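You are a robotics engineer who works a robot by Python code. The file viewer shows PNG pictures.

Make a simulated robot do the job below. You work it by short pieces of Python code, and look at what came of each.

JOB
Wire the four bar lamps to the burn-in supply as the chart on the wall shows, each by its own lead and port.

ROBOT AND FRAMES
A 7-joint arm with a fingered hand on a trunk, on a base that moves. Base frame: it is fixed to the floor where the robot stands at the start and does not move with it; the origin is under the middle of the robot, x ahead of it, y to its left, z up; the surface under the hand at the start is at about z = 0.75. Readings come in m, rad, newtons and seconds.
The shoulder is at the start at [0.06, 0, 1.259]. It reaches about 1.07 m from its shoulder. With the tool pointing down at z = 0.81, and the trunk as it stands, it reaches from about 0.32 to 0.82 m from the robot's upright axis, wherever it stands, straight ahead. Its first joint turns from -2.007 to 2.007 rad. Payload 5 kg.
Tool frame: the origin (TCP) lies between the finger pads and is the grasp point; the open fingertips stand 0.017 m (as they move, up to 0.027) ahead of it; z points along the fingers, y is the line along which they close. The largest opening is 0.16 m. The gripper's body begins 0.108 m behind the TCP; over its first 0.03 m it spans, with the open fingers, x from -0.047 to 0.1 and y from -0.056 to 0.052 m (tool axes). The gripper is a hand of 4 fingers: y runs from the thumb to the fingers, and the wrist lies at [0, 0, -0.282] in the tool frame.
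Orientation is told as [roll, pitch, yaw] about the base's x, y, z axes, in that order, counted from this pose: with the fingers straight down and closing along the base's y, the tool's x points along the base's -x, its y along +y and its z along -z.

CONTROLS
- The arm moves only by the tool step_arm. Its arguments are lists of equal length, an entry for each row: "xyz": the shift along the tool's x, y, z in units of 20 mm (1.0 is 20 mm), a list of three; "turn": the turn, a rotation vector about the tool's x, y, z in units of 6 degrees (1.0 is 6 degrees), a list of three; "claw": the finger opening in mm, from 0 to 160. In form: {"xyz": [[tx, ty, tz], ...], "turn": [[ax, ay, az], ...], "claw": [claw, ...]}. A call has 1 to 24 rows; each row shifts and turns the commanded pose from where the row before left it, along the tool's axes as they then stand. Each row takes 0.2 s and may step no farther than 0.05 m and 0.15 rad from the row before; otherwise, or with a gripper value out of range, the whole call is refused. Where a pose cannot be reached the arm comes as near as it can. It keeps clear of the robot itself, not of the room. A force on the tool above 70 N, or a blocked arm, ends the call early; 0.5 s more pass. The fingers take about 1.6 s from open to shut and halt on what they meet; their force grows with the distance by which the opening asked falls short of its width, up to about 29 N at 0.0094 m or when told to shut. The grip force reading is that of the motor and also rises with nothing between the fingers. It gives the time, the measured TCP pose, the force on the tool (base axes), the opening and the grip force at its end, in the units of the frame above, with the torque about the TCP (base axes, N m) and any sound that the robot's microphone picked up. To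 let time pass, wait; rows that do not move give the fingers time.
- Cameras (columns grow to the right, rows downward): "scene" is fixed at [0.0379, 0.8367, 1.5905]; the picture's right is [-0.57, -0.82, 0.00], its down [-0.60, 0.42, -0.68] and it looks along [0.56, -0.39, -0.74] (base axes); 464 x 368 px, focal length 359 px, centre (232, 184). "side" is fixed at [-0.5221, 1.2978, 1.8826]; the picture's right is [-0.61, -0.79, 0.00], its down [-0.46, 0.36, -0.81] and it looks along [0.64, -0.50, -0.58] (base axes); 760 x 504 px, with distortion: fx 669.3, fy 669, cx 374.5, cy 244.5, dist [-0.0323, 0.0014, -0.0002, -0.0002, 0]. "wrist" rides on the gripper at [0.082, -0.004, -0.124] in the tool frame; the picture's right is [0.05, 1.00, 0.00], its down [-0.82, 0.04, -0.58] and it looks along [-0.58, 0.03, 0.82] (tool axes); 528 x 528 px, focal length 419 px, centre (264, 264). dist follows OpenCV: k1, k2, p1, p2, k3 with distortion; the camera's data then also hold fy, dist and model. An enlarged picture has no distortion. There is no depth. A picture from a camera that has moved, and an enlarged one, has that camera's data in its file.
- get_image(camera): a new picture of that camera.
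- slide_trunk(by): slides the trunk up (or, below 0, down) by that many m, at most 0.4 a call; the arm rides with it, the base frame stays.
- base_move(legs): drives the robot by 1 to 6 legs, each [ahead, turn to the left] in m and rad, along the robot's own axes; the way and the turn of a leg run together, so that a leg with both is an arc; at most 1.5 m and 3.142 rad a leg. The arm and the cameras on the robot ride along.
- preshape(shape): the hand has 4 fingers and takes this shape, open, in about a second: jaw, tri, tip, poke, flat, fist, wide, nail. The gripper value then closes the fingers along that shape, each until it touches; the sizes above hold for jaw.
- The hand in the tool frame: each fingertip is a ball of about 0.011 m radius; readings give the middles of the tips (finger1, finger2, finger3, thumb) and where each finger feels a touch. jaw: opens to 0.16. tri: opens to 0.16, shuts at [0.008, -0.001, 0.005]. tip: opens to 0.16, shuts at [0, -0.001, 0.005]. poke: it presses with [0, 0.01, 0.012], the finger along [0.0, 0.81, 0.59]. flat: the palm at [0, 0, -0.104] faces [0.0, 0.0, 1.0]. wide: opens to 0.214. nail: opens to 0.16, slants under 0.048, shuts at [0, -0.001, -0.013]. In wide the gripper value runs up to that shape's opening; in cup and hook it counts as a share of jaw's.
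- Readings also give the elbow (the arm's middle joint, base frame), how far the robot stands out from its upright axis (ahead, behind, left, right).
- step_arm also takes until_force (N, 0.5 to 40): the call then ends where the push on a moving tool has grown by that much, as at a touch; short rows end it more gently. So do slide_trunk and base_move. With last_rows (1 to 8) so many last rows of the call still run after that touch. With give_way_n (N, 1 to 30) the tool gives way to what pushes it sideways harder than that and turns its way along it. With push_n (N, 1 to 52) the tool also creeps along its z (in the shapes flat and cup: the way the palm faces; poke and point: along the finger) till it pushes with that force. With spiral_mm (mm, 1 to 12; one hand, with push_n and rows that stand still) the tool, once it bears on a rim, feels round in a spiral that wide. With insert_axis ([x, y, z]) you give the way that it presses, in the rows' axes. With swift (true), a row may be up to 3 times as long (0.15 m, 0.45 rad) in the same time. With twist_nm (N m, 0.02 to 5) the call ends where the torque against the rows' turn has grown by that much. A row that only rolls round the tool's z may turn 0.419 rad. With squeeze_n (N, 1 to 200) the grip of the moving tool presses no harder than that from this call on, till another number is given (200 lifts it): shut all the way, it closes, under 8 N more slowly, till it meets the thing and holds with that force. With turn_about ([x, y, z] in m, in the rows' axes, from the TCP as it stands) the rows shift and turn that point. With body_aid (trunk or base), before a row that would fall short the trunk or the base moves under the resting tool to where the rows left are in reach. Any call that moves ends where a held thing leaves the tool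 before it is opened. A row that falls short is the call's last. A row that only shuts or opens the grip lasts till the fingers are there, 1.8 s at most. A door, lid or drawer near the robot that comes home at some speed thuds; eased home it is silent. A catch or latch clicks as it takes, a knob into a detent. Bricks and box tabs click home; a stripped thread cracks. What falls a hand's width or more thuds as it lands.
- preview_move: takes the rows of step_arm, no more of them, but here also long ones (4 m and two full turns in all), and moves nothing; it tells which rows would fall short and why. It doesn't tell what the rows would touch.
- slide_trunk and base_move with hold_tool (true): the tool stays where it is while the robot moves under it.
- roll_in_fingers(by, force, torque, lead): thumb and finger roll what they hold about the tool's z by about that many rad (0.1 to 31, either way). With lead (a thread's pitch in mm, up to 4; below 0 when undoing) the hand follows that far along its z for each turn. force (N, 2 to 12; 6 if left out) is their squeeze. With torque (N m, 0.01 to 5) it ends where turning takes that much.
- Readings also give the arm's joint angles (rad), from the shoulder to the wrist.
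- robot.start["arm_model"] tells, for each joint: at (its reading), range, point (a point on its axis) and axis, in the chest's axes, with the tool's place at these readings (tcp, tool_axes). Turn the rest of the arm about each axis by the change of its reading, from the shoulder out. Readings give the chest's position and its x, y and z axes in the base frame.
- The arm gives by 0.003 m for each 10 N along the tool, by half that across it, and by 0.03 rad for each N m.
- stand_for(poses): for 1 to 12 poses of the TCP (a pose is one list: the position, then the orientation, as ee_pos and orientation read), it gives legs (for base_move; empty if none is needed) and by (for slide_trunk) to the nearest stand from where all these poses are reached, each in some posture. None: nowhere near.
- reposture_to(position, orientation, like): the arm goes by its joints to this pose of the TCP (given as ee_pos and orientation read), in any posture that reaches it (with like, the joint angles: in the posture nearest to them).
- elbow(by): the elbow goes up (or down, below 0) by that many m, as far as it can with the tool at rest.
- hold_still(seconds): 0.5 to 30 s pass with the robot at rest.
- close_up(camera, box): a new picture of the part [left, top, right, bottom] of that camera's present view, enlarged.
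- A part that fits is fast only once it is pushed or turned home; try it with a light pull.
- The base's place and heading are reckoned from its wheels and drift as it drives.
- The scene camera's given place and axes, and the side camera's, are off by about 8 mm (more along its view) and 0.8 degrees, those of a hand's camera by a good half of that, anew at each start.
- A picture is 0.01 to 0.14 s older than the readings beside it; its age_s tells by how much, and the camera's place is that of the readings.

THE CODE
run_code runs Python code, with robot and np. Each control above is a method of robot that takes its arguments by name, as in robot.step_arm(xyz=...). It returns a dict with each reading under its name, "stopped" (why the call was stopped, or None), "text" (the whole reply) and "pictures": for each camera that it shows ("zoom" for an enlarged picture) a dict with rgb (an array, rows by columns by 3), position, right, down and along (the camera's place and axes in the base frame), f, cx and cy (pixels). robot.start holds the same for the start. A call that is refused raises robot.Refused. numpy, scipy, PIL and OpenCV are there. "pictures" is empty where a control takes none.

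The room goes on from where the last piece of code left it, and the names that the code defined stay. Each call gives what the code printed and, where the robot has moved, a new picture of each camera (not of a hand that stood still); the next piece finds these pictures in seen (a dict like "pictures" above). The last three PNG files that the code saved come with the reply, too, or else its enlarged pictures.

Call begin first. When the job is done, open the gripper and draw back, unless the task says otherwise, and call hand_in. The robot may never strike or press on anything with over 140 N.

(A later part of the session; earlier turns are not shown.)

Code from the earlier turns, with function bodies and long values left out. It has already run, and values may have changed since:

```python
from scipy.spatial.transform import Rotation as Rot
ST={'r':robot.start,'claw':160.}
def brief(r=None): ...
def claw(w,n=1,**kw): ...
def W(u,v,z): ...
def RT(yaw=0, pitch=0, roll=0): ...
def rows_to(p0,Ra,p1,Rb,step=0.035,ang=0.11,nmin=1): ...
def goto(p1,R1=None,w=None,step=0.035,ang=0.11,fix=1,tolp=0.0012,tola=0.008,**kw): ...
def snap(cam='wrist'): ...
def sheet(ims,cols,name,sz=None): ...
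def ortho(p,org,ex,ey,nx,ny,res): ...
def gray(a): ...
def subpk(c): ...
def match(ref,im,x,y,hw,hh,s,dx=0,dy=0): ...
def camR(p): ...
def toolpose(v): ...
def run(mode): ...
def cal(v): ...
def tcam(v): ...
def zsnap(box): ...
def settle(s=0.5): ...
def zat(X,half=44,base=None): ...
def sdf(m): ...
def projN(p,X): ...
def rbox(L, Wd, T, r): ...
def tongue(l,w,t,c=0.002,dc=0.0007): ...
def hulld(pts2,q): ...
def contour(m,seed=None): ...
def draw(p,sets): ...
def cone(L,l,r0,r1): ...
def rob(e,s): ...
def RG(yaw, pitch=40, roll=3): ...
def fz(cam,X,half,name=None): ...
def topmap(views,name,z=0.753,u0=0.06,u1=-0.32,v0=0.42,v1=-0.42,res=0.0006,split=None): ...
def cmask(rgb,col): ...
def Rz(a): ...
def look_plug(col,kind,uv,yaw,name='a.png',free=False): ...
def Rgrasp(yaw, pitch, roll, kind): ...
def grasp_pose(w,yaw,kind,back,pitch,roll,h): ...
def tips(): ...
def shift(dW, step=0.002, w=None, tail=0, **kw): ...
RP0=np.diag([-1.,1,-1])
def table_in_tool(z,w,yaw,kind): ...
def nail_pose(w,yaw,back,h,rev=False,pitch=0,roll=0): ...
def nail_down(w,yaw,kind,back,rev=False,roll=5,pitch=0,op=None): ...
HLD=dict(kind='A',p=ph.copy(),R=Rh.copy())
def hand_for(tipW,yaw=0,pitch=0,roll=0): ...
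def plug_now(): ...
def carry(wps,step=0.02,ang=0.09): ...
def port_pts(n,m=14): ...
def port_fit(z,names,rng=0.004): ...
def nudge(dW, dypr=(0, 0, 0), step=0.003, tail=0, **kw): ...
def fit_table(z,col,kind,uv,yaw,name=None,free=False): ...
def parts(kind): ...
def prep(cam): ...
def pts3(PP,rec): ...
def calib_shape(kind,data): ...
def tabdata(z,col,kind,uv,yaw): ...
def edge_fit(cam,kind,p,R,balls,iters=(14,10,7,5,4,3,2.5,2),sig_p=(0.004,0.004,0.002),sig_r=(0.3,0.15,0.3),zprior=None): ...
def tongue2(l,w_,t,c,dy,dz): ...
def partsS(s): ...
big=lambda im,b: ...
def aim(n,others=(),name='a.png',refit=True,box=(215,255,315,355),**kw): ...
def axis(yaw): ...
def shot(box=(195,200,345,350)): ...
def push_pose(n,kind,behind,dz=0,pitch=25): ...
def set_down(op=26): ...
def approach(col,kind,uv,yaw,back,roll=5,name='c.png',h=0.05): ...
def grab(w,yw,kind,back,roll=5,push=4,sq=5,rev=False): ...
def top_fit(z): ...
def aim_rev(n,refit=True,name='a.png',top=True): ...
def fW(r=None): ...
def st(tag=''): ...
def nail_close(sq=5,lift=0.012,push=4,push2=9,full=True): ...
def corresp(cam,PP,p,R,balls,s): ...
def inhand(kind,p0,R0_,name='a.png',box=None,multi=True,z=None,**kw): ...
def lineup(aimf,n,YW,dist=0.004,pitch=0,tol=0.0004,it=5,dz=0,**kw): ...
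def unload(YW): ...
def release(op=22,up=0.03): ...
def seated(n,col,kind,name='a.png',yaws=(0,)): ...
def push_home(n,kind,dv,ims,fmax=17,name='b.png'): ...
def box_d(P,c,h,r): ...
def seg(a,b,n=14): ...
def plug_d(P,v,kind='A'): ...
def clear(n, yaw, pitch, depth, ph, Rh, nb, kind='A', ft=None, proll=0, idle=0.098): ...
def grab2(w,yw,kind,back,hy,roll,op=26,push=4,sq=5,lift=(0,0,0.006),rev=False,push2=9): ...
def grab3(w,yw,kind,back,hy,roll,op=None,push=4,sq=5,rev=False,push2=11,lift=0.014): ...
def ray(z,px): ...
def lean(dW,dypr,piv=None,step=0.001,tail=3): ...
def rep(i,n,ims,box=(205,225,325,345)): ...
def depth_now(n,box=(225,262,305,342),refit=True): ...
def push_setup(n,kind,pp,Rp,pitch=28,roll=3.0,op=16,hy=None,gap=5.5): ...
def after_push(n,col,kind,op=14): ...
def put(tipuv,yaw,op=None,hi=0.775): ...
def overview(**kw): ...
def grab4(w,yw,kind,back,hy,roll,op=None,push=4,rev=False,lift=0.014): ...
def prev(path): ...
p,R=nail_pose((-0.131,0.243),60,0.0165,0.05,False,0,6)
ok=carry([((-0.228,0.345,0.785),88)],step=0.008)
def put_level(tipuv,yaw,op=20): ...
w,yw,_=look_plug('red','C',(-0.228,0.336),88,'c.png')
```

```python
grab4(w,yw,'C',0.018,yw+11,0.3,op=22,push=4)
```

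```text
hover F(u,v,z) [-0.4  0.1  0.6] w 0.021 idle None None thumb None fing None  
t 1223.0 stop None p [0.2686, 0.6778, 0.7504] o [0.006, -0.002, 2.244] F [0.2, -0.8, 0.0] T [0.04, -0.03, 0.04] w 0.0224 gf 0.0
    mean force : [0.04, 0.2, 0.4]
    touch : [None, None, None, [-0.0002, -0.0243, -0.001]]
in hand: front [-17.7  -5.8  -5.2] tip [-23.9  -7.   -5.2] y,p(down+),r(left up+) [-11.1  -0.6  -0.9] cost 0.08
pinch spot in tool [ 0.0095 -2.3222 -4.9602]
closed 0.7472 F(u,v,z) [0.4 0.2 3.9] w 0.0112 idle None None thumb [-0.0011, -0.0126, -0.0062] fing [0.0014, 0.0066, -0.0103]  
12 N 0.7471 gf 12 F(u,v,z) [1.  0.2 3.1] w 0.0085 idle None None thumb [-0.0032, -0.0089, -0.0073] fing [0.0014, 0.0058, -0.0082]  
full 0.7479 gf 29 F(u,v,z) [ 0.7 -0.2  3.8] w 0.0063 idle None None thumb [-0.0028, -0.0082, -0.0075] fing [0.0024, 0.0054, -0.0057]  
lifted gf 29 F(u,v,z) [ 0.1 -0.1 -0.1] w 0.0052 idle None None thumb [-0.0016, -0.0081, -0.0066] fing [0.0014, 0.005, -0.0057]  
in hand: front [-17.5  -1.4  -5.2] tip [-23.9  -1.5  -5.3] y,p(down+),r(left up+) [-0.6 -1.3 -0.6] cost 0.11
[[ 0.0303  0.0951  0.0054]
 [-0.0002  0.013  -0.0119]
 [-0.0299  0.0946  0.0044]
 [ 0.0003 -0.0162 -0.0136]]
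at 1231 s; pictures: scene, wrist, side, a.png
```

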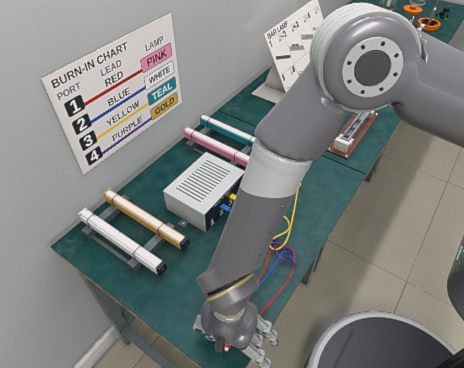

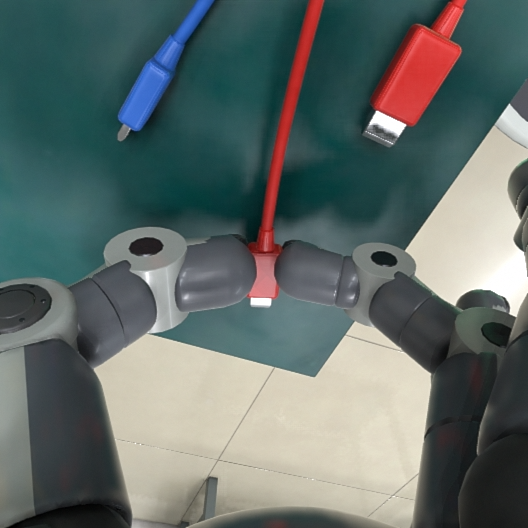

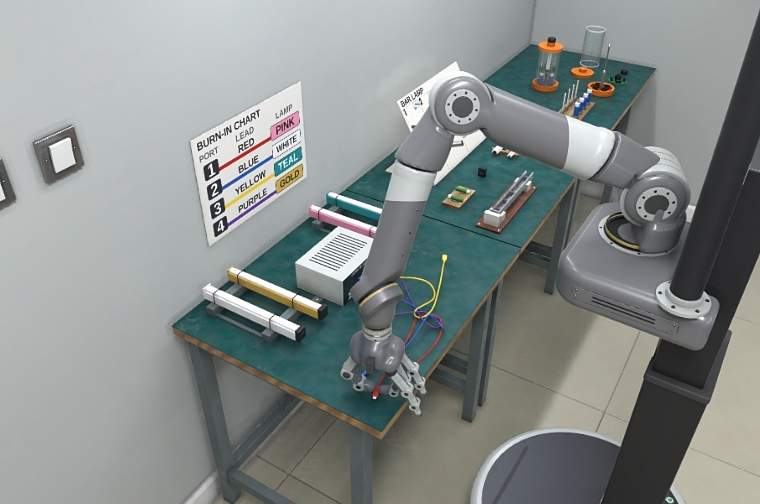

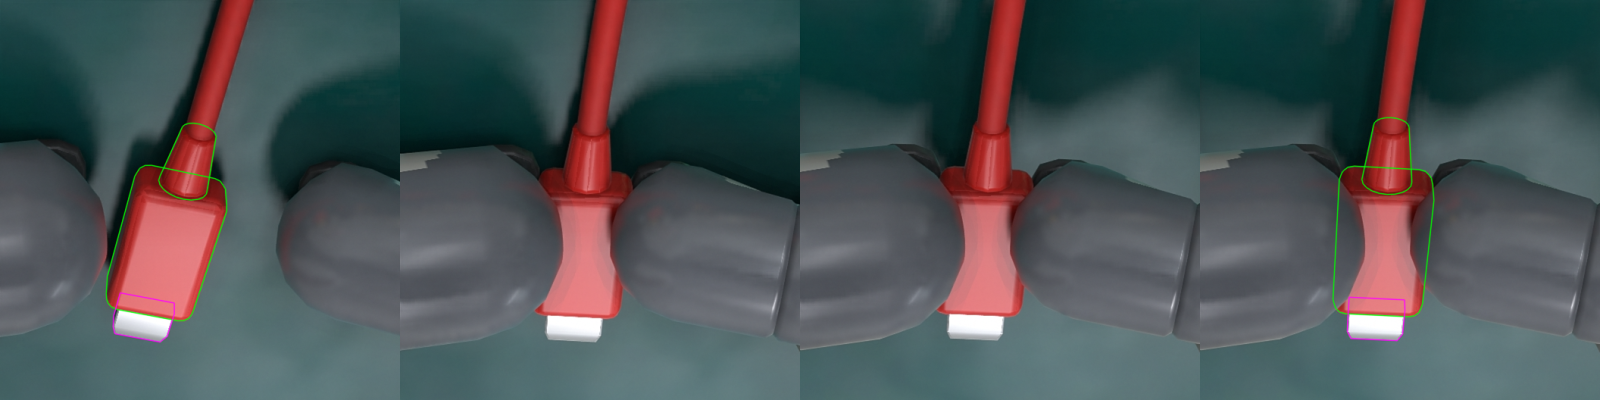

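```python
ok=carry([((-0.20,0.328,0.83),92),((-0.13,0.285,0.885),65),((-0.08,0.20,0.95),35),((-0.06,0.08,0.985),0),((-0.06,-0.03,0.98),-25)],step=0.013,ang=0.07); settle(); st()
z=fz('side',W(-0.18,0.02,0.80),60,'b.png')
```

```text
(array([-0.1984,  0.3285,  0.8332]), array([91.9655,  0.2131, -0.211 ])) F [0.5, 0.3, -0.4] w 0.0051 28.7 [-0.372  0.979  0.353  1.784 -0.815  0.607 -2.197]
(array([-0.132 ,  0.2849,  0.885 ]), array([64.8593,  0.2157,  0.0181])) F [0.5, 0.0, 0.2] w 0.0051 28.9 [-0.267  0.904  0.342  1.717 -0.667  0.738 -2.046]
(array([-0.0796,  0.2   ,  0.9479]), array([34.9496, -0.0701,  0.0787])) F [1.3, -0.2, -0.4] w 0.0051 28.8 [-0.148  0.775  0.291  1.723 -0.52   0.829 -1.84 ]
(array([-0.0608,  0.0797,  0.9879]), array([ 0.3456,  0.1578, -0.0385])) F [0.2, -0.5, -0.7] w 0.0045 28.9 [-0.052  0.668  0.154  1.765 -0.349  0.866 -1.576]
(array([-0.0606, -0.0311,  0.9785]), array([-25.3842,  -0.4132,   0.1399])) F [0.4, -0.5, -0.9] w 0.0045 29.4 [ 0.056  0.668  0.054  1.791 -0.236  0.805 -1.37 ]
 F(u,v,z) [-0.3  0.4 -0.1] w 0.0045 idle None None thumb [-0.0009, -0.0081, -0.0069] fing [0.0007, 0.0054, -0.0046]
at 1242 s; pictures: scene, wrist, side, b.png
```

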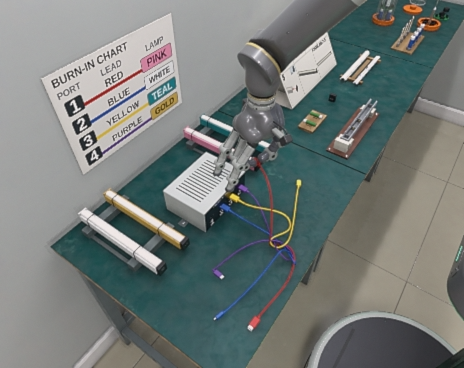

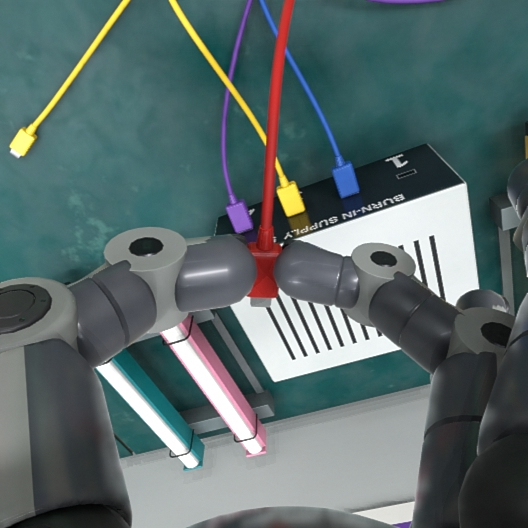

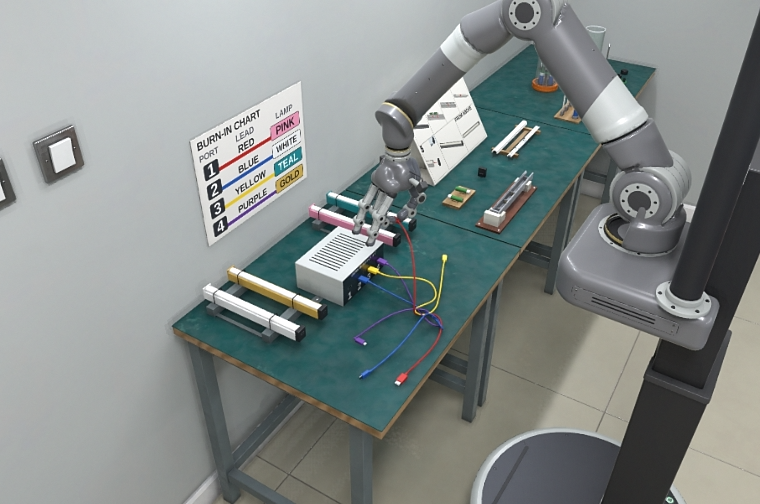

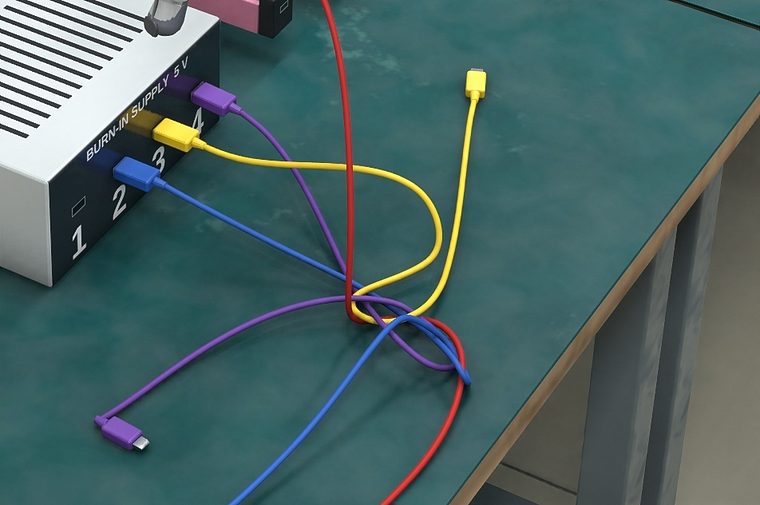

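```python
ok=carry([((-0.07,-0.12,0.93),-32),((-0.06,-0.18,0.875),-12),((-0.04,-0.19,0.84),12),((-0.025,-0.187,0.812),12)],step=0.010,ang=0.06); settle(); st()
assert ok
z=fz('side',W(-0.13,-0.05,0.78),70,'b.png'); print(tips())
err,e=aim('pink',box=(205,265,325,385))
```

```text
(array([-0.0685, -0.117 ,  0.9292]), array([-31.6255,   0.4442,  -0.0418])) F [-1.2, -0.1, 1.1] w 0.0045 29.2 [ 0.197  0.771  0.035  1.756 -0.201  0.745 -1.415]
(array([-0.0619, -0.1816,  0.8739]), array([-12.3141,  -0.2446,  -0.1485])) F [-0.8, -0.8, -0.3] w 0.0045 29.0 [ 0.365  0.916  0.105  1.656 -0.314  0.691 -1.759]
(array([-0.0377, -0.19  ,  0.8419]), array([12.2604,  0.3883,  0.0734])) F [1.1, -0.3, -1.0] w 0.0048 28.9 [ 0.428  1.038  0.185  1.511 -0.469  0.754 -2.126]
(array([-0.0235, -0.186 ,  0.812 ]), array([12.0939, -0.2446, -0.1485])) F [0.6, -0.2, -1.0] w 0.0048 29.2 [ 0.408  1.117  0.18   1.443 -0.471  0.731 -2.105]
 F(u,v,z) [ 0.2  0.1 -0. ] w 0.0048 idle None None thumb [-0.001, -0.0083, -0.0072] fing [0.0008, 0.0045, -0.0057]  
[[-0.0981 -0.1037  0.8034]
 [-0.0499 -0.1771  0.8194]
 [-0.0393 -0.0909  0.8033]
 [-0.0439 -0.2057  0.8209]]
in hand: front [-18.4  -1.4  -3.5] tip [-24.8  -1.4  -3.8] y,p(down+),r(left up+) [-0.1 -2.5 -0.2] cost 0.19
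port shift [ 0.2  0.  -1.2] score 49.9 TIP rel. port (mm) [-24.   -5.7  16.3] ypr [12.6 -1.4  0.3]
at 1251 s; pictures: scene, wrist, side, b.png, a.png
```

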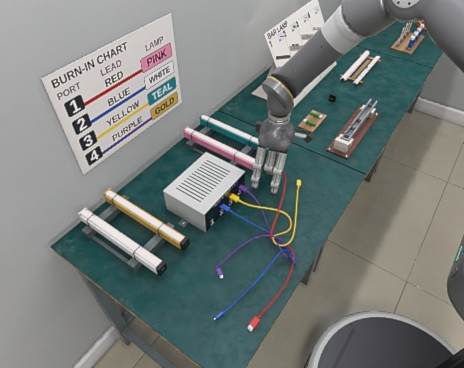

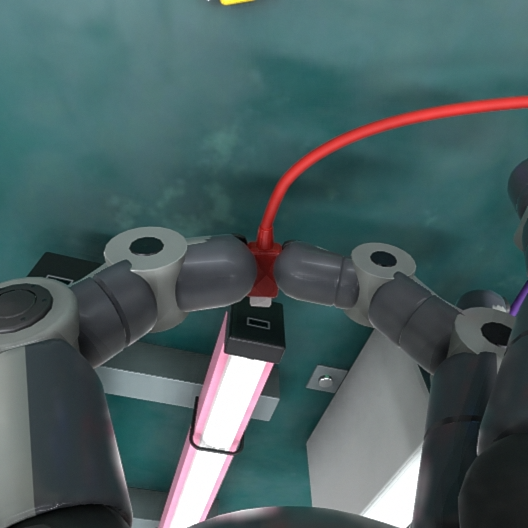

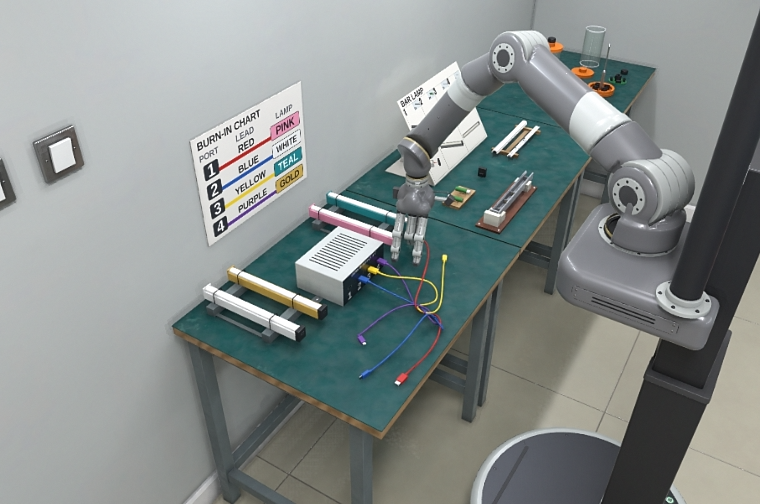

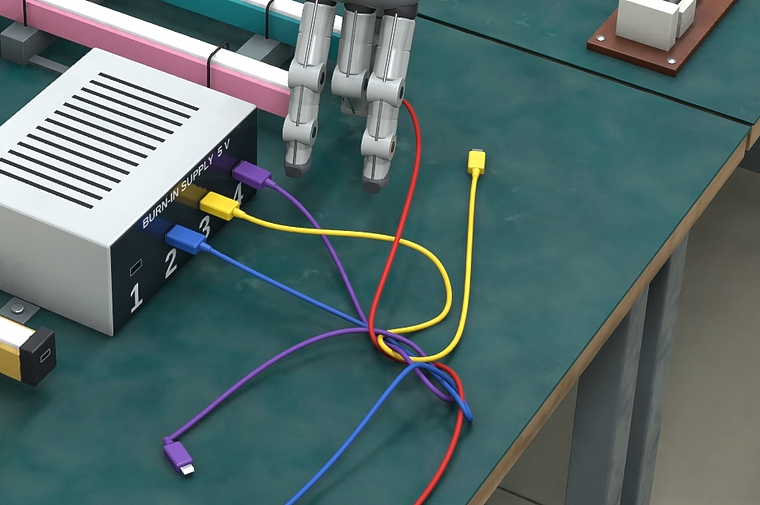

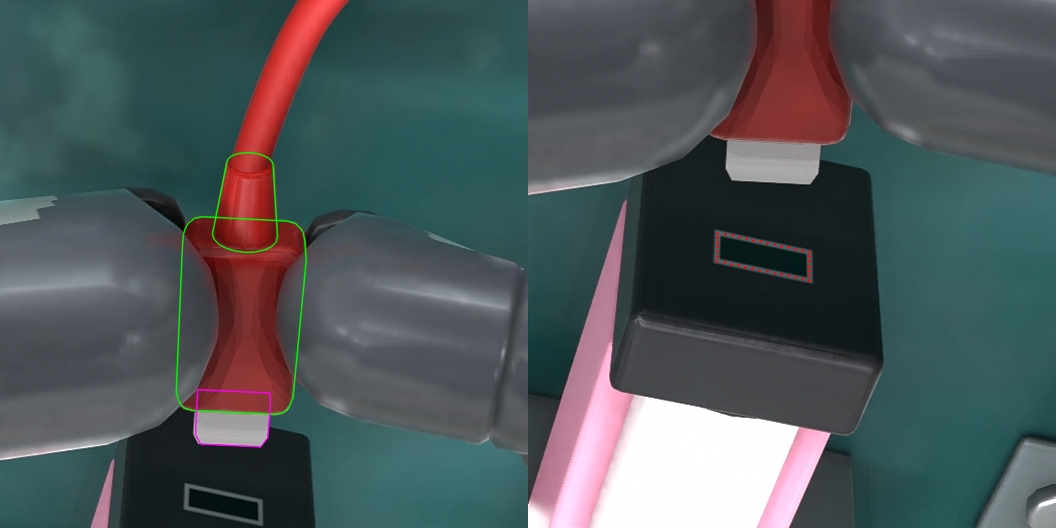

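```python
z=tcam(zsnap((215,205,315,305))); prep(z); ft=np.array(ST['r']['fingertips'])
balls=[(ft[1],0.0112),(ft[3],0.0132),(ft[1]+[0,-0.002,0.007],0.0055),(ft[3]+[0,0.003,0.008],0.006),(ft[1]+[0,0.012,-0.002],0.011),(ft[3]+[0,-0.012,-0.002],0.013)]
rd=(HLD['p']-z['position']); rd/=rd[2]; ims=[]
for zz in (-0.0065,-0.005,-0.0035,-0.002):
    for pt in (0,-2.5):
        p0=HLD['p']+rd*(zz-HLD['p'][2]); p,R,im,c,sd=edge_fit(z,'C',p0,RP0@Rot.from_euler('y',pt,degrees=True).as_matrix(),balls,iters=(5,4,3,2.5,2))
        print(zz,pt,np.round(p*1000,1),np.round(Rot.from_matrix(RP0.T@R).as_euler('ZYX',degrees=True),1),'%.3f'%c,np.round(sd,4))
    ims.append(im)
sheet(ims[1:3],2,'a.png')
```

```text
-0.0065 0 [-15.9  -1.6  -6.2] [-0.2  1.9 -0.1] 0.254 [0.0004 0.     0.0004 0.0068 0.0123 0.0011]
-0.0065 -2.5 [-16.   -1.6  -6.1] [-0.2  1.8 -0.2] 0.250 [0.0004 0.     0.0005 0.0068 0.0126 0.0012]
-0.005 0 [-16.1  -1.6  -6. ] [-0.2  1.6 -0.2] 0.243 [0.0004 0.     0.0004 0.0067 0.0126 0.0012]
-0.005 -2.5 [-16.2  -1.6  -5.9] [-0.2  1.4 -0.4] 0.247 [0.0004 0.     0.0005 0.0068 0.013  0.0012]
-0.0035 0 [-16.4  -1.5  -5.7] [-0.2  1.2 -0.3] 0.258 [0.0005 0.     0.0005 0.0069 0.0141 0.0012]
-0.0035 -2.5 [-16.1  -1.6  -6. ] [-0.2  1.6 -0.2] 0.251 [0.0004 0.     0.0005 0.0068 0.0129 0.0012]
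-0.002 0 [-17.3  -1.6  -4.7] [-0.3 -0.3 -0.5] 0.267 [0.0004 0.     0.0005 0.007  0.0145 0.0012]
-0.002 -2.5 [-17.2  -1.6  -4.8] [-0.3 -0.2 -0.5] 0.252 [0.0004 0.     0.0004 0.0071 0.0139 0.0012]
at 1251 s; pictures: a.png
```

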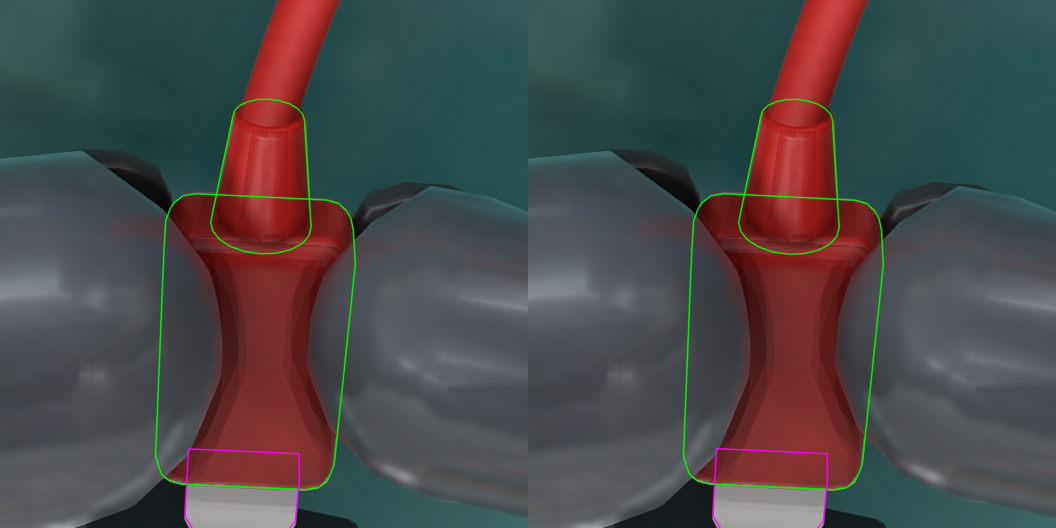

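```python
HLD['p']=np.array([-0.0171,-0.0015,-0.0049]); HLD['R']=RP0@Rot.from_euler('ZYX',[-0.2,-0.3,-0.3],degrees=True).as_matrix()
def line2(n,tgt,dist,aimf=aim,dz=0.0,d0=0.001,it=6,**kw):
    tgt=np.array(tgt,float); ty=np.tan(np.radians(tgt[0])); tp=np.tan(np.radians(tgt[1]))
    for i in range(it):
        err,e=aimf(n,refit=False,**kw)
        u=err[0] if abs(err[0]+dist)<0.0012 else -dist
        want=np.array([u,(u-d0)*ty,dz-(u-d0)*tp]); d=want-err; de=tgt-e
        if abs(d).max()<0.00035 and abs(de).max()<0.6: break
        r=nudge(d,de*(abs(de)>0.35),step=0.002 if np.linalg.norm(d)>0.004 else 0.001,tail=2); st('adj')
    return err,e
err,e=line2('pink',(12.5,-3,0),0.012,box=(205,265,325,385),it=1)
err,e=line2('pink',(12.5,-3,0),0.004,box=(220,265,308,353))
```

```text
port shift [ 0.2  0.  -1.1] score 48.3 TIP rel. port (mm) [-25.2  -6.2  17.4] ypr [12.6  0.7  0.2]
adj F(u,v,z) [-0.1  0.2 -0.1] w 0.0048 idle None None thumb [-0.0012, -0.007, -0.0063] fing [0.0008, 0.0047, -0.0054]  
port shift [ 0.2 -0.   0.5] score 54.1 TIP rel. port (mm) [-12.5  -4.   -1.1] ypr [12.4 -2.7 -0.4]
adj F(u,v,z) [-0.2 -0.   0.3] w 0.0048 idle None [-0.0331, 0.1045, -0.0004] thumb [-0.0009, -0.0083, -0.0053] fing [0.0005, 0.0049, -0.0046]  
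port shift [ 0.2  0.  -1.8] score 51.8 TIP rel. port (mm) [-5.5 -0.7  0. ] ypr [12.4 -3.2 -0.2]
adj F(u,v,z) [0.1 0.4 0. ] w 0.0048 idle None None thumb [-0.0018, -0.0074, -0.0059] fing [0.0011, 0.0049, -0.0047]  
port shift [ 0.3 -0.3 -1.6] score 50.9 TIP rel. port (mm) [-4.2 -1.8 -0.5] ypr [12.5 -3.2 -0.2]
adj F(u,v,z) [-0.3  0.5 -0.3] w 0.0048 idle None None thumb [-0.0011, -0.0083, -0.0063] fing [0.0008, 0.0049, -0.0046]  
port shift [ 0.3 -0.3 -1.6] score 51.2 TIP rel. port (mm) [-4.2 -1.8 -0.5] ypr [12.5 -3.2 -0.2]
adj F(u,v,z) [-0.3  0.   0.1] w 0.0048 idle None None thumb [-0.0008, -0.0079, -0.0059] fing [0.0014, 0.0046, -0.0055]  
port shift [ 0.4 -0.1 -1.5] score 44.8 TIP rel. port (mm) [-3.3 -1.2  0.3] ypr [12.4 -3.2 -0.2]
adj F(u,v,z) [-0.2 -0.7  0.3] w 0.0048 idle None [-0.0333, 0.1039, -0.0006] thumb [-0.0004, -0.0077, -0.0055] fing [0.0011, 0.0052, -0.0046]  
port shift [ 0.1  0.5 -0.2] score 39.1 TIP rel. port (mm) [-1.7 -0.6 -0.6] ypr [12.4 -3.1 -0.2]
adj F(u,v,z) [ 0.4  0.4 -0. ] w 0.0049 idle None None thumb [-0.0015, -0.0088, -0.006] fing [0.0006, 0.0046, -0.0052]
at 1263 s; pictures: scene, wrist, side, a.png
```

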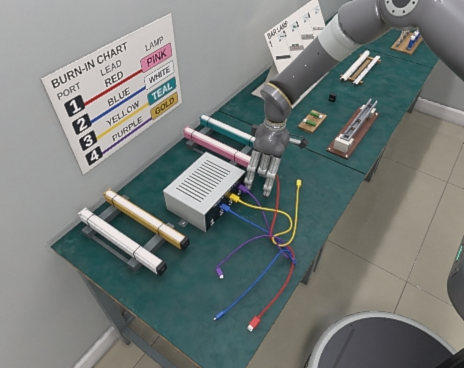

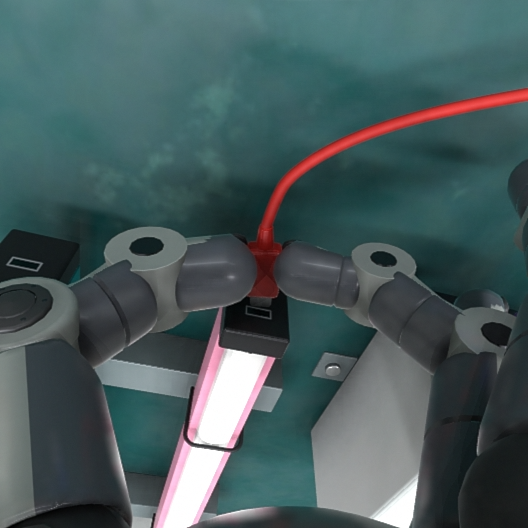

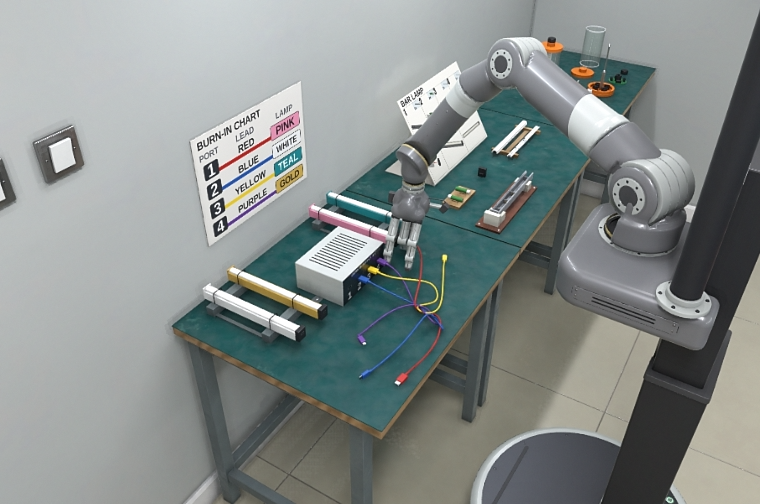

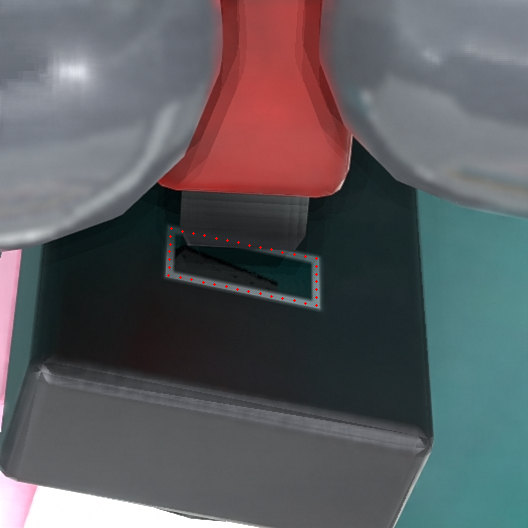

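```python
BX=(220,255,308,343)
for i in range(3):
    err,e=aim('pink',refit=False,box=BX)
    want=np.array([err[0],(err[0]-0.001)*0.222,(err[0]-0.001)*0.052]); d=want-err
    if abs(d).max()<0.0004: break
    r=nudge(d,step=0.001,tail=2)
ims=[shot(BX)]
for i in range(7):
    r=shift(0.0011*np.array([0.976,0.216,0.05]),0.0006,tail=3); rep(i,'pink',ims,BX)
    if abs(fW()[0])>4.5: break
sheet(ims[-6:],3,'b.png')
```

```text
port shift [ 0.4  0.4 -0.8] score 50.2 TIP rel. port (mm) [-4.7 -0.6  0.5] ypr [12.4 -3.1 -0.2]
port shift [ 0.5  1.1 -0.4] score 49.7 TIP rel. port (mm) [-4.1 -1.4 -0.8] ypr [12.4 -3.1 -0.3]
port shift [ 0.4  1.  -0.4] score 50.7 TIP rel. port (mm) [-4.1 -1.4 -0.8] ypr [12.4 -3.1 -0.3]
0 F(u,v,z) [ 0.1 -0.8 -0.4] w 0.0049 idle None [-0.0334, 0.1039, 0.0002] thumb [-0.001, -0.008, -0.0057] fing [0.0006, 0.0051, -0.0051]  
   tip [-3.1  1.2 -0.9] [12.4 -3.2 -0.2] T [-0.01, 0.0, 0.01]
1 F(u,v,z) [-0.2 -0.6 -0. ] w 0.0049 idle None [-0.0326, 0.104, 0.0005] thumb [-0.001, -0.0077, -0.0062] fing [0.0012, 0.005, -0.0043]  
   tip [-2.7  0.2  1.3] [12.4 -3.2 -0.2] T [0.01, -0.02, -0.02]
2 F(u,v,z) [-1.3  0.3  0.5] w 0.0049 idle None None thumb [-0.0012, -0.0079, -0.0065] fing [-0.0004, 0.0052, -0.0052]  
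   tip [ 0.2 -0.2  0.6] [12.4 -3.2 -0.2] T [0.0, 0.0, -0.01]
3 F(u,v,z) [-1.9 -0.8 -1.3] w 0.0048 idle None [-0.0342, 0.1041, 0.0016] thumb [-0.0009, -0.0078, -0.0065] fing [0.0009, 0.0059, -0.0053]  
   tip [ 0.7 -0.1  1.1] [12.4 -3.2 -0.2] T [-0.01, 0.01, 0.03]
4 F(u,v,z) [-2.6 -1.6 -0.6] w 0.0049 idle None [-0.0331, 0.1032, 0.0006] thumb [-0.0012, -0.0075, -0.0058] fing [0.0013, 0.0044, -0.0055]  
   tip [-0.5  0.6  0.5] [12.4 -3.2 -0.2] T [-0.02, -0.02, -0.02]
5 F(u,v,z) [-5.1 -2.  -0.4] w 0.0048 idle None [-0.0337, 0.1022, 0.0006] thumb [-0.0002, -0.0086, -0.0057] fing [0.0004, 0.0047, -0.0048]  
   tip [ 1.8  0.1 -0.5] [12.4 -3.2 -0.2] T [0.01, -0.05, 0.01]
at 1274 s; pictures: scene, wrist, side, a.png, b.png
```

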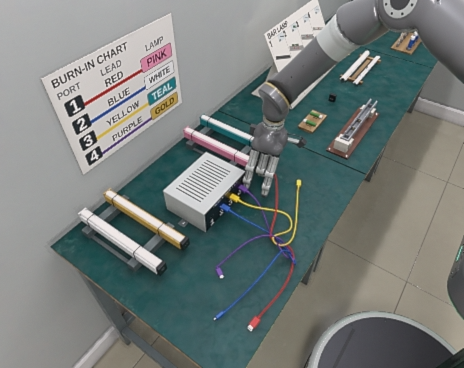

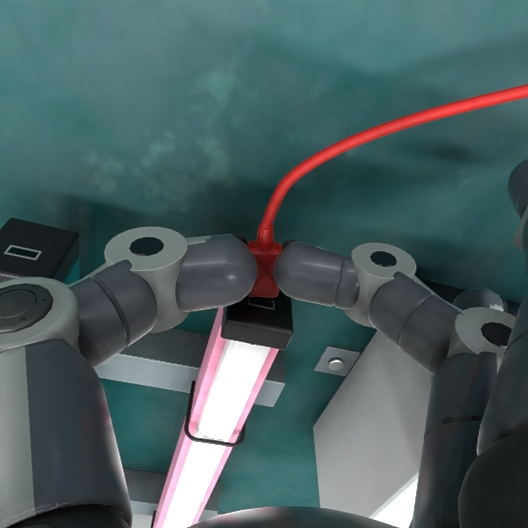

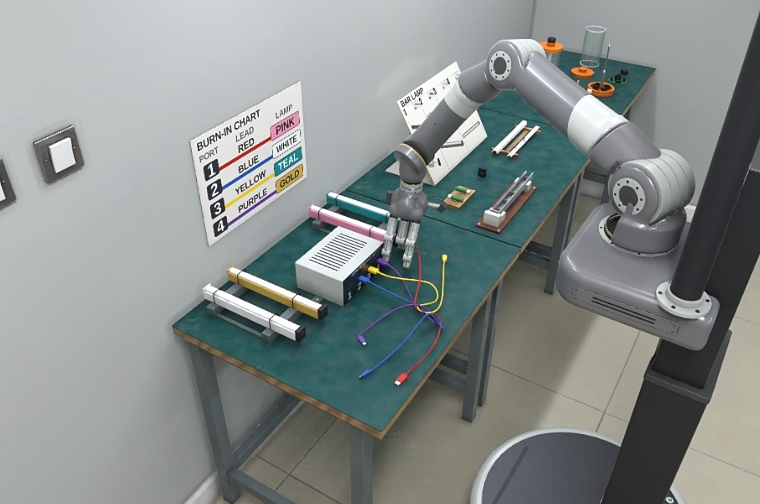

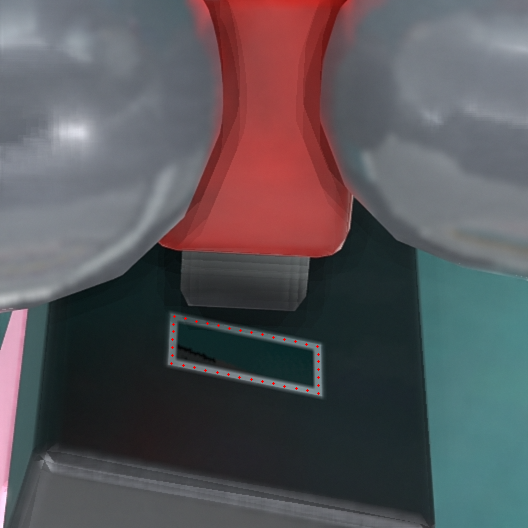

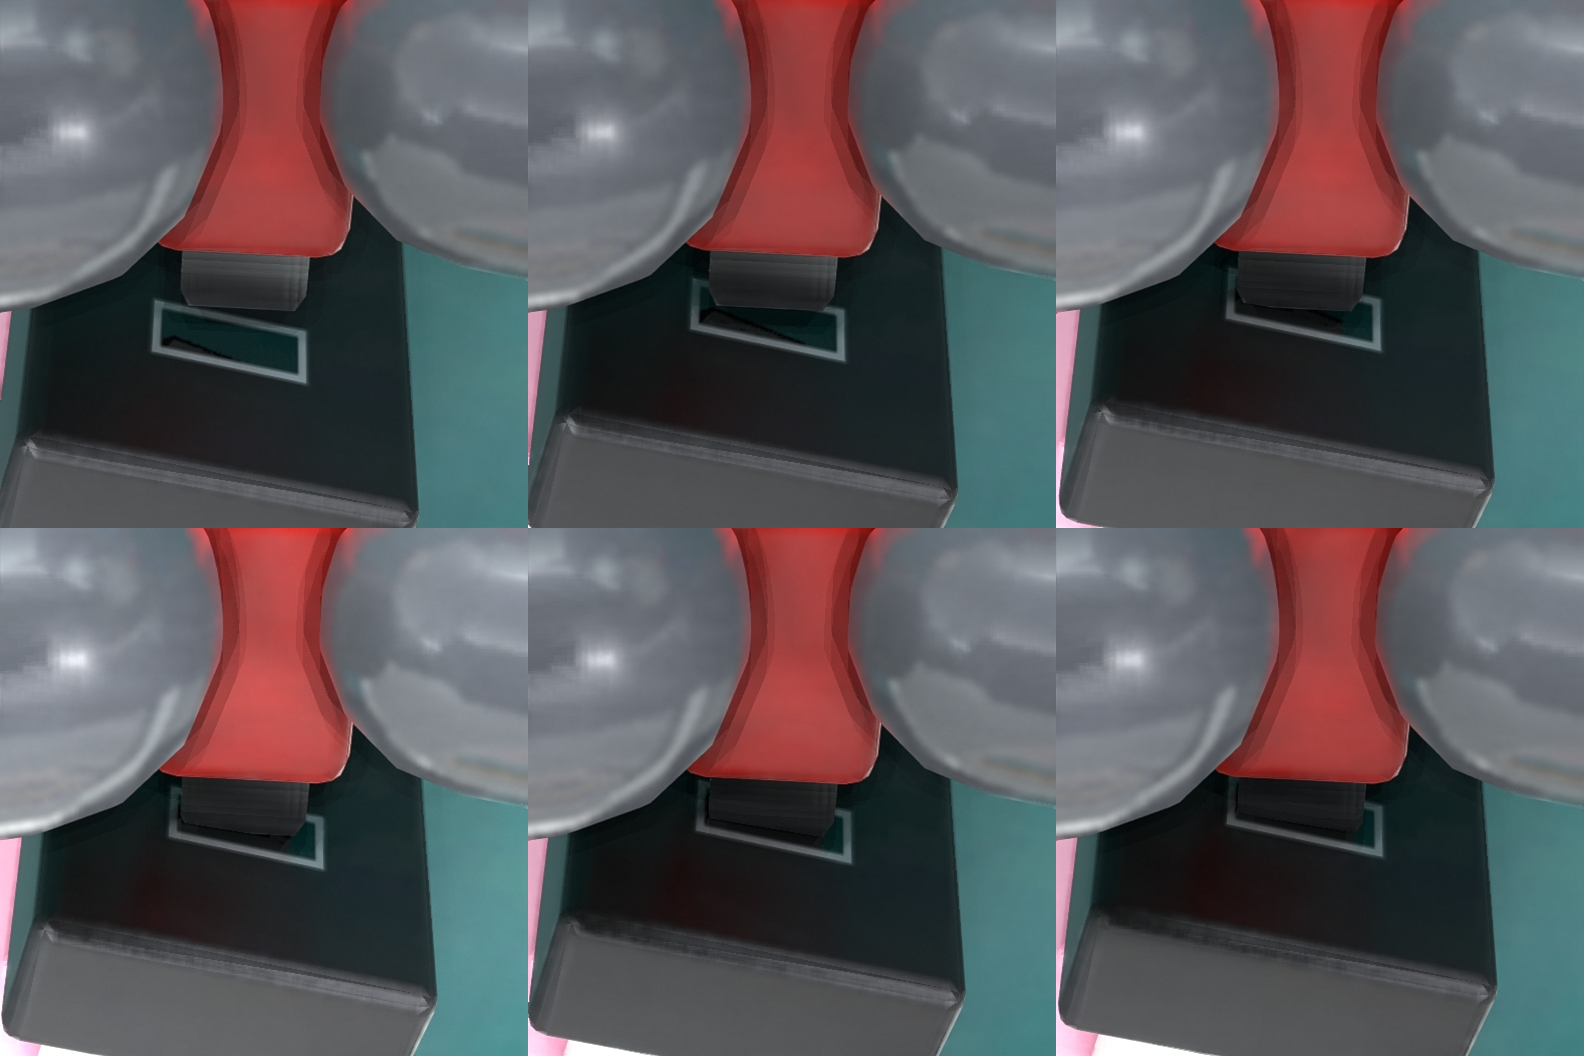

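```python
print(HLD)
print(brief() if callable(brief) and False else '')
```

```text
{'kind': 'C', 'p': array([-0.0171, -0.0015, -0.0049]), 'R': array([[-1.    , -0.0035,  0.0052],
       [-0.0035,  1.    ,  0.0053],
       [-0.0052,  0.0052, -1.    ]]), 'box': (195, 180, 345, 330), 'RP': array([[-1.,  0.,  0.],
       [ 0.,  1.,  0.],
       [ 0.,  0., -1.]])}
at 1274 s; pictures: none, as the robot has not moved
```

```python
BX=(220,255,308,343)
ims=[]
for i in range(3):
    r=shift(0.0011*np.array([0.99,0.12,0.05]),0.0006,tail=3); rep(i,'pink',ims,BX)
    if abs(fW()[0])>10: break
sheet(ims,3,'a.png')
```

```text
0 F(u,v,z) [-5.6 -2.3  0. ] w 0.0048 idle None [-0.0329, 0.103, 0.0005] thumb [-0.0008, -0.0081, -0.0066] fing [0.0008, 0.0052, -0.005]  
   tip [ 1.8  0.1 -0.6] [12.4 -3.2 -0.2] T [0.02, -0.06, 0.01]
1 F(u,v,z) [-5.5 -2.2 -1. ] w 0.0044 idle None [-0.0333, 0.1019, 0.0008] thumb [-0.0013, -0.0067, -0.0065] fing [0.0006, 0.0051, -0.0049]  
   tip [ 2.2  0.2 -0.2] [12.4 -3.2 -0.3] T [0.0, -0.06, 0.0]
2 F(u,v,z) [-7.4 -1.6 -1.2] w 0.0043 idle None [-0.0417, 0.0778, -0.0401] thumb [-0.0009, -0.0075, -0.0059] fing [0.0007, 0.0053, -0.0049]  
   tip [2.4 1.  0.3] [12.5 -3.1 -0.3] T [-0.03, -0.07, 0.08]
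at 1277 s; pictures: scene, wrist, side, a.png
```

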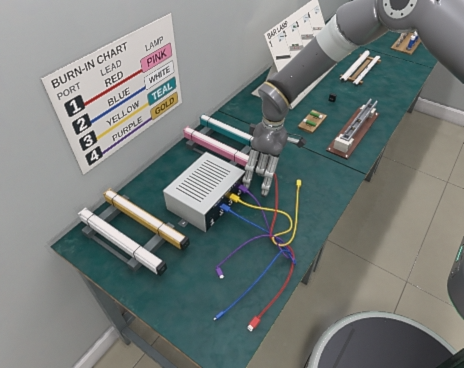

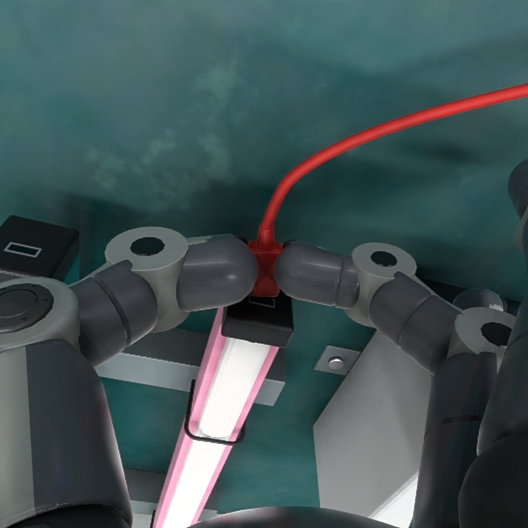

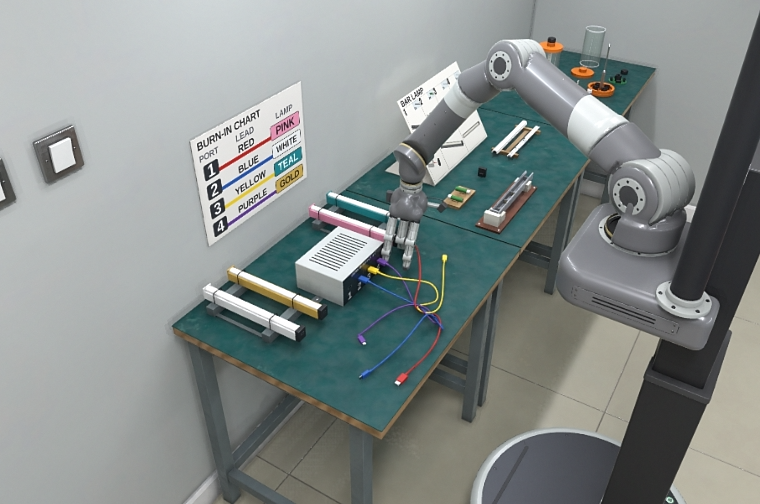

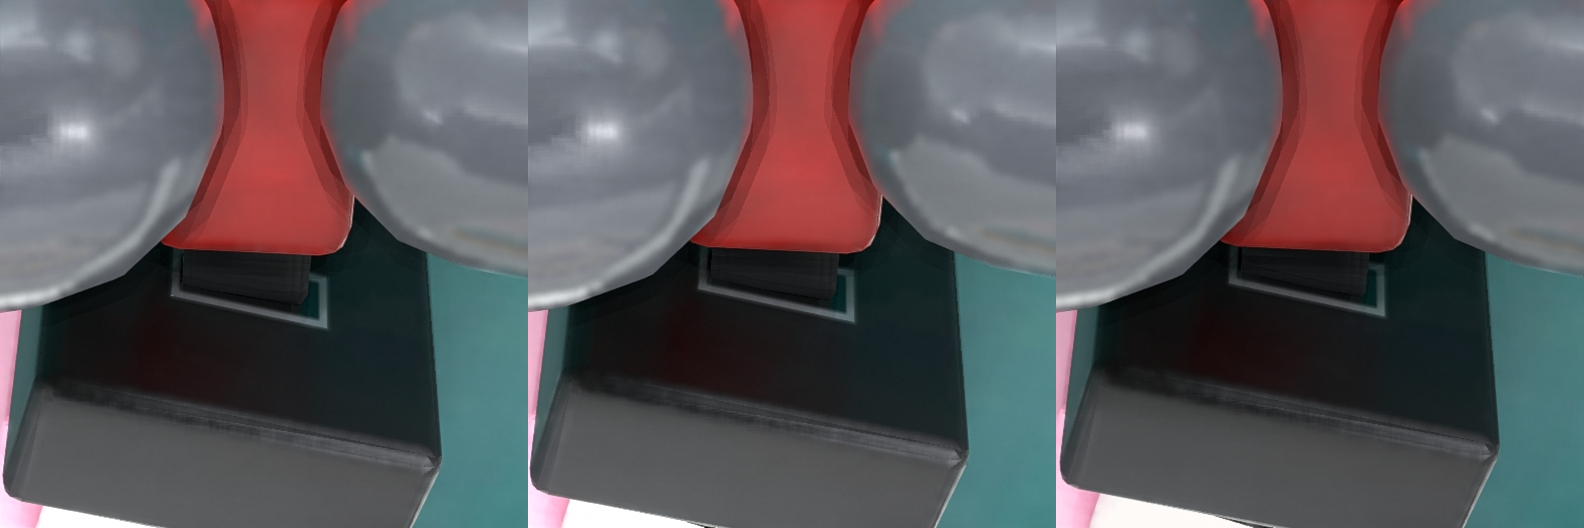

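```python
ims=[depth_now('pink',BX)]
for i in range(2):
    r=lean(0.0007*np.array([0.99,0.05,0.0]),(0,-1.3,0)); rep(i,'pink',ims,BX)
    if abs(fW()[0])>11: break
sheet(ims,3,'a.png')
```

```text
in hand: front [-14.5  -1.4  -7.4] tip [-20.9  -1.5  -7. ] y,p(down+),r(left up+) [-0.3  3.5 -0.4] cost 0.23
  front rel port [-7.1 -2.1  2.8] ypr [12.5  0.8 -0.3] score 27
0 F(u,v,z) [-7.6 -2.1 -1.3] w 0.0042 idle None [-0.0411, 0.0787, -0.035] thumb [-0.0011, -0.0081, -0.007] fing [0.0002, 0.0051, -0.0054]  
   tip [-0.   0.5  2.3] [12.3 -0.3 -0.2] T [0.02, -0.04, 0.05]
1 F(u,v,z) [-7.5 -1.7 -2.9] w 0.0041 idle None [-0.0328, 0.1027, 0.0012] thumb [-0.0022, -0.0077, -0.0052] fing [-0.0014, 0.0053, -0.0041]  
   tip [-0.3  0.7  2.2] [12.4 -1.5 -0.9] T [-0.02, -0.05, 0.04]
at 1279 s; pictures: scene, wrist, side, a.png
```

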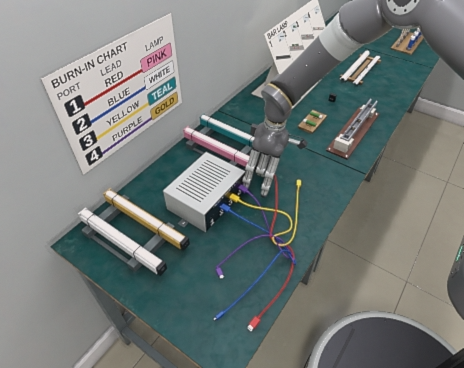

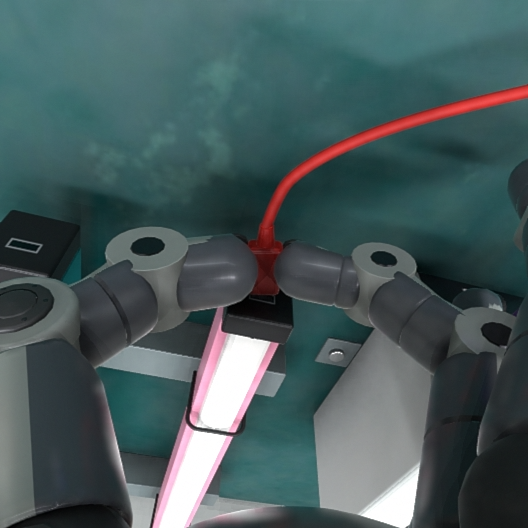

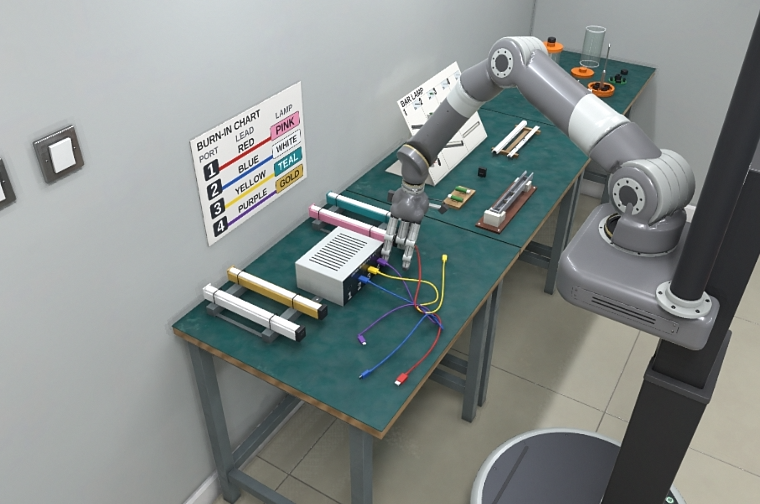

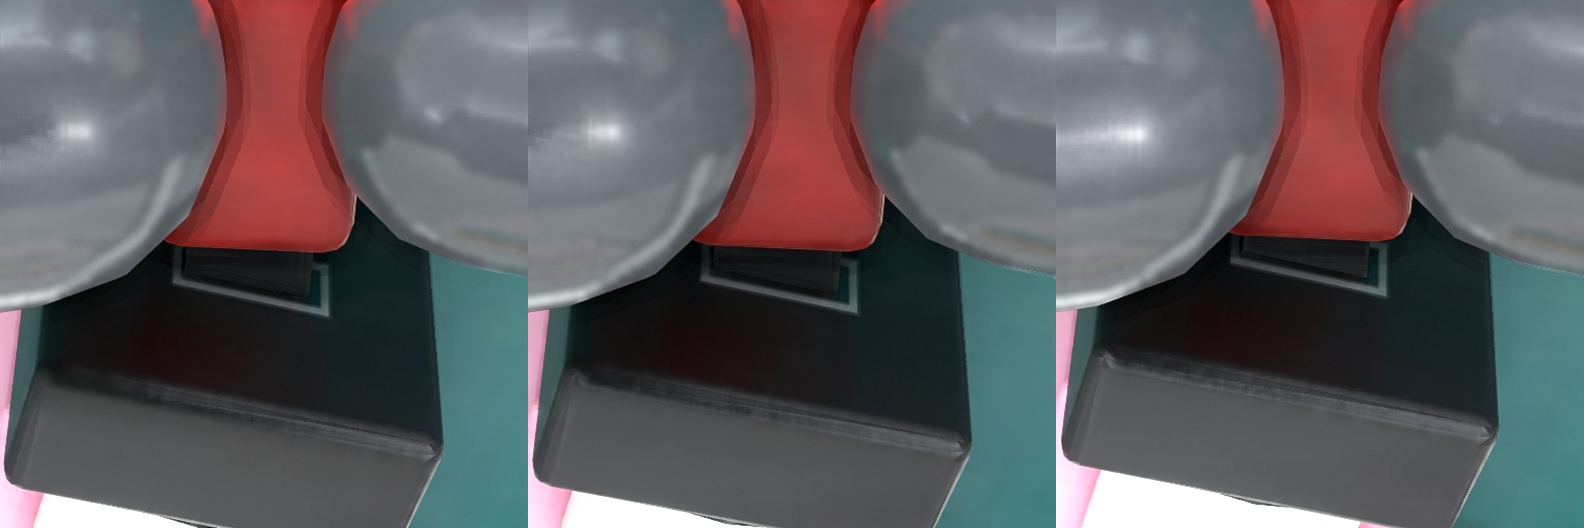

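```python
pp,Rp=seated('pink','red','C',yaws=(12,)); st('now')
```

```text
port pink gap 3.8 mm dv,dz [-0.2  0. ] yaw,pitch [13.  -2.6] port shift [ 0.2  1.  -1.4] score 21
now F(u,v,z) [-7.1 -1.7 -2.8] w 0.0041 idle None [-0.0329, 0.1033, 0.0023] thumb [-0.0023, -0.0075, -0.0051] fing [-0.0008, 0.0052, -0.0037]
at 1280 s; pictures: scene, wrist, side, a.png
```

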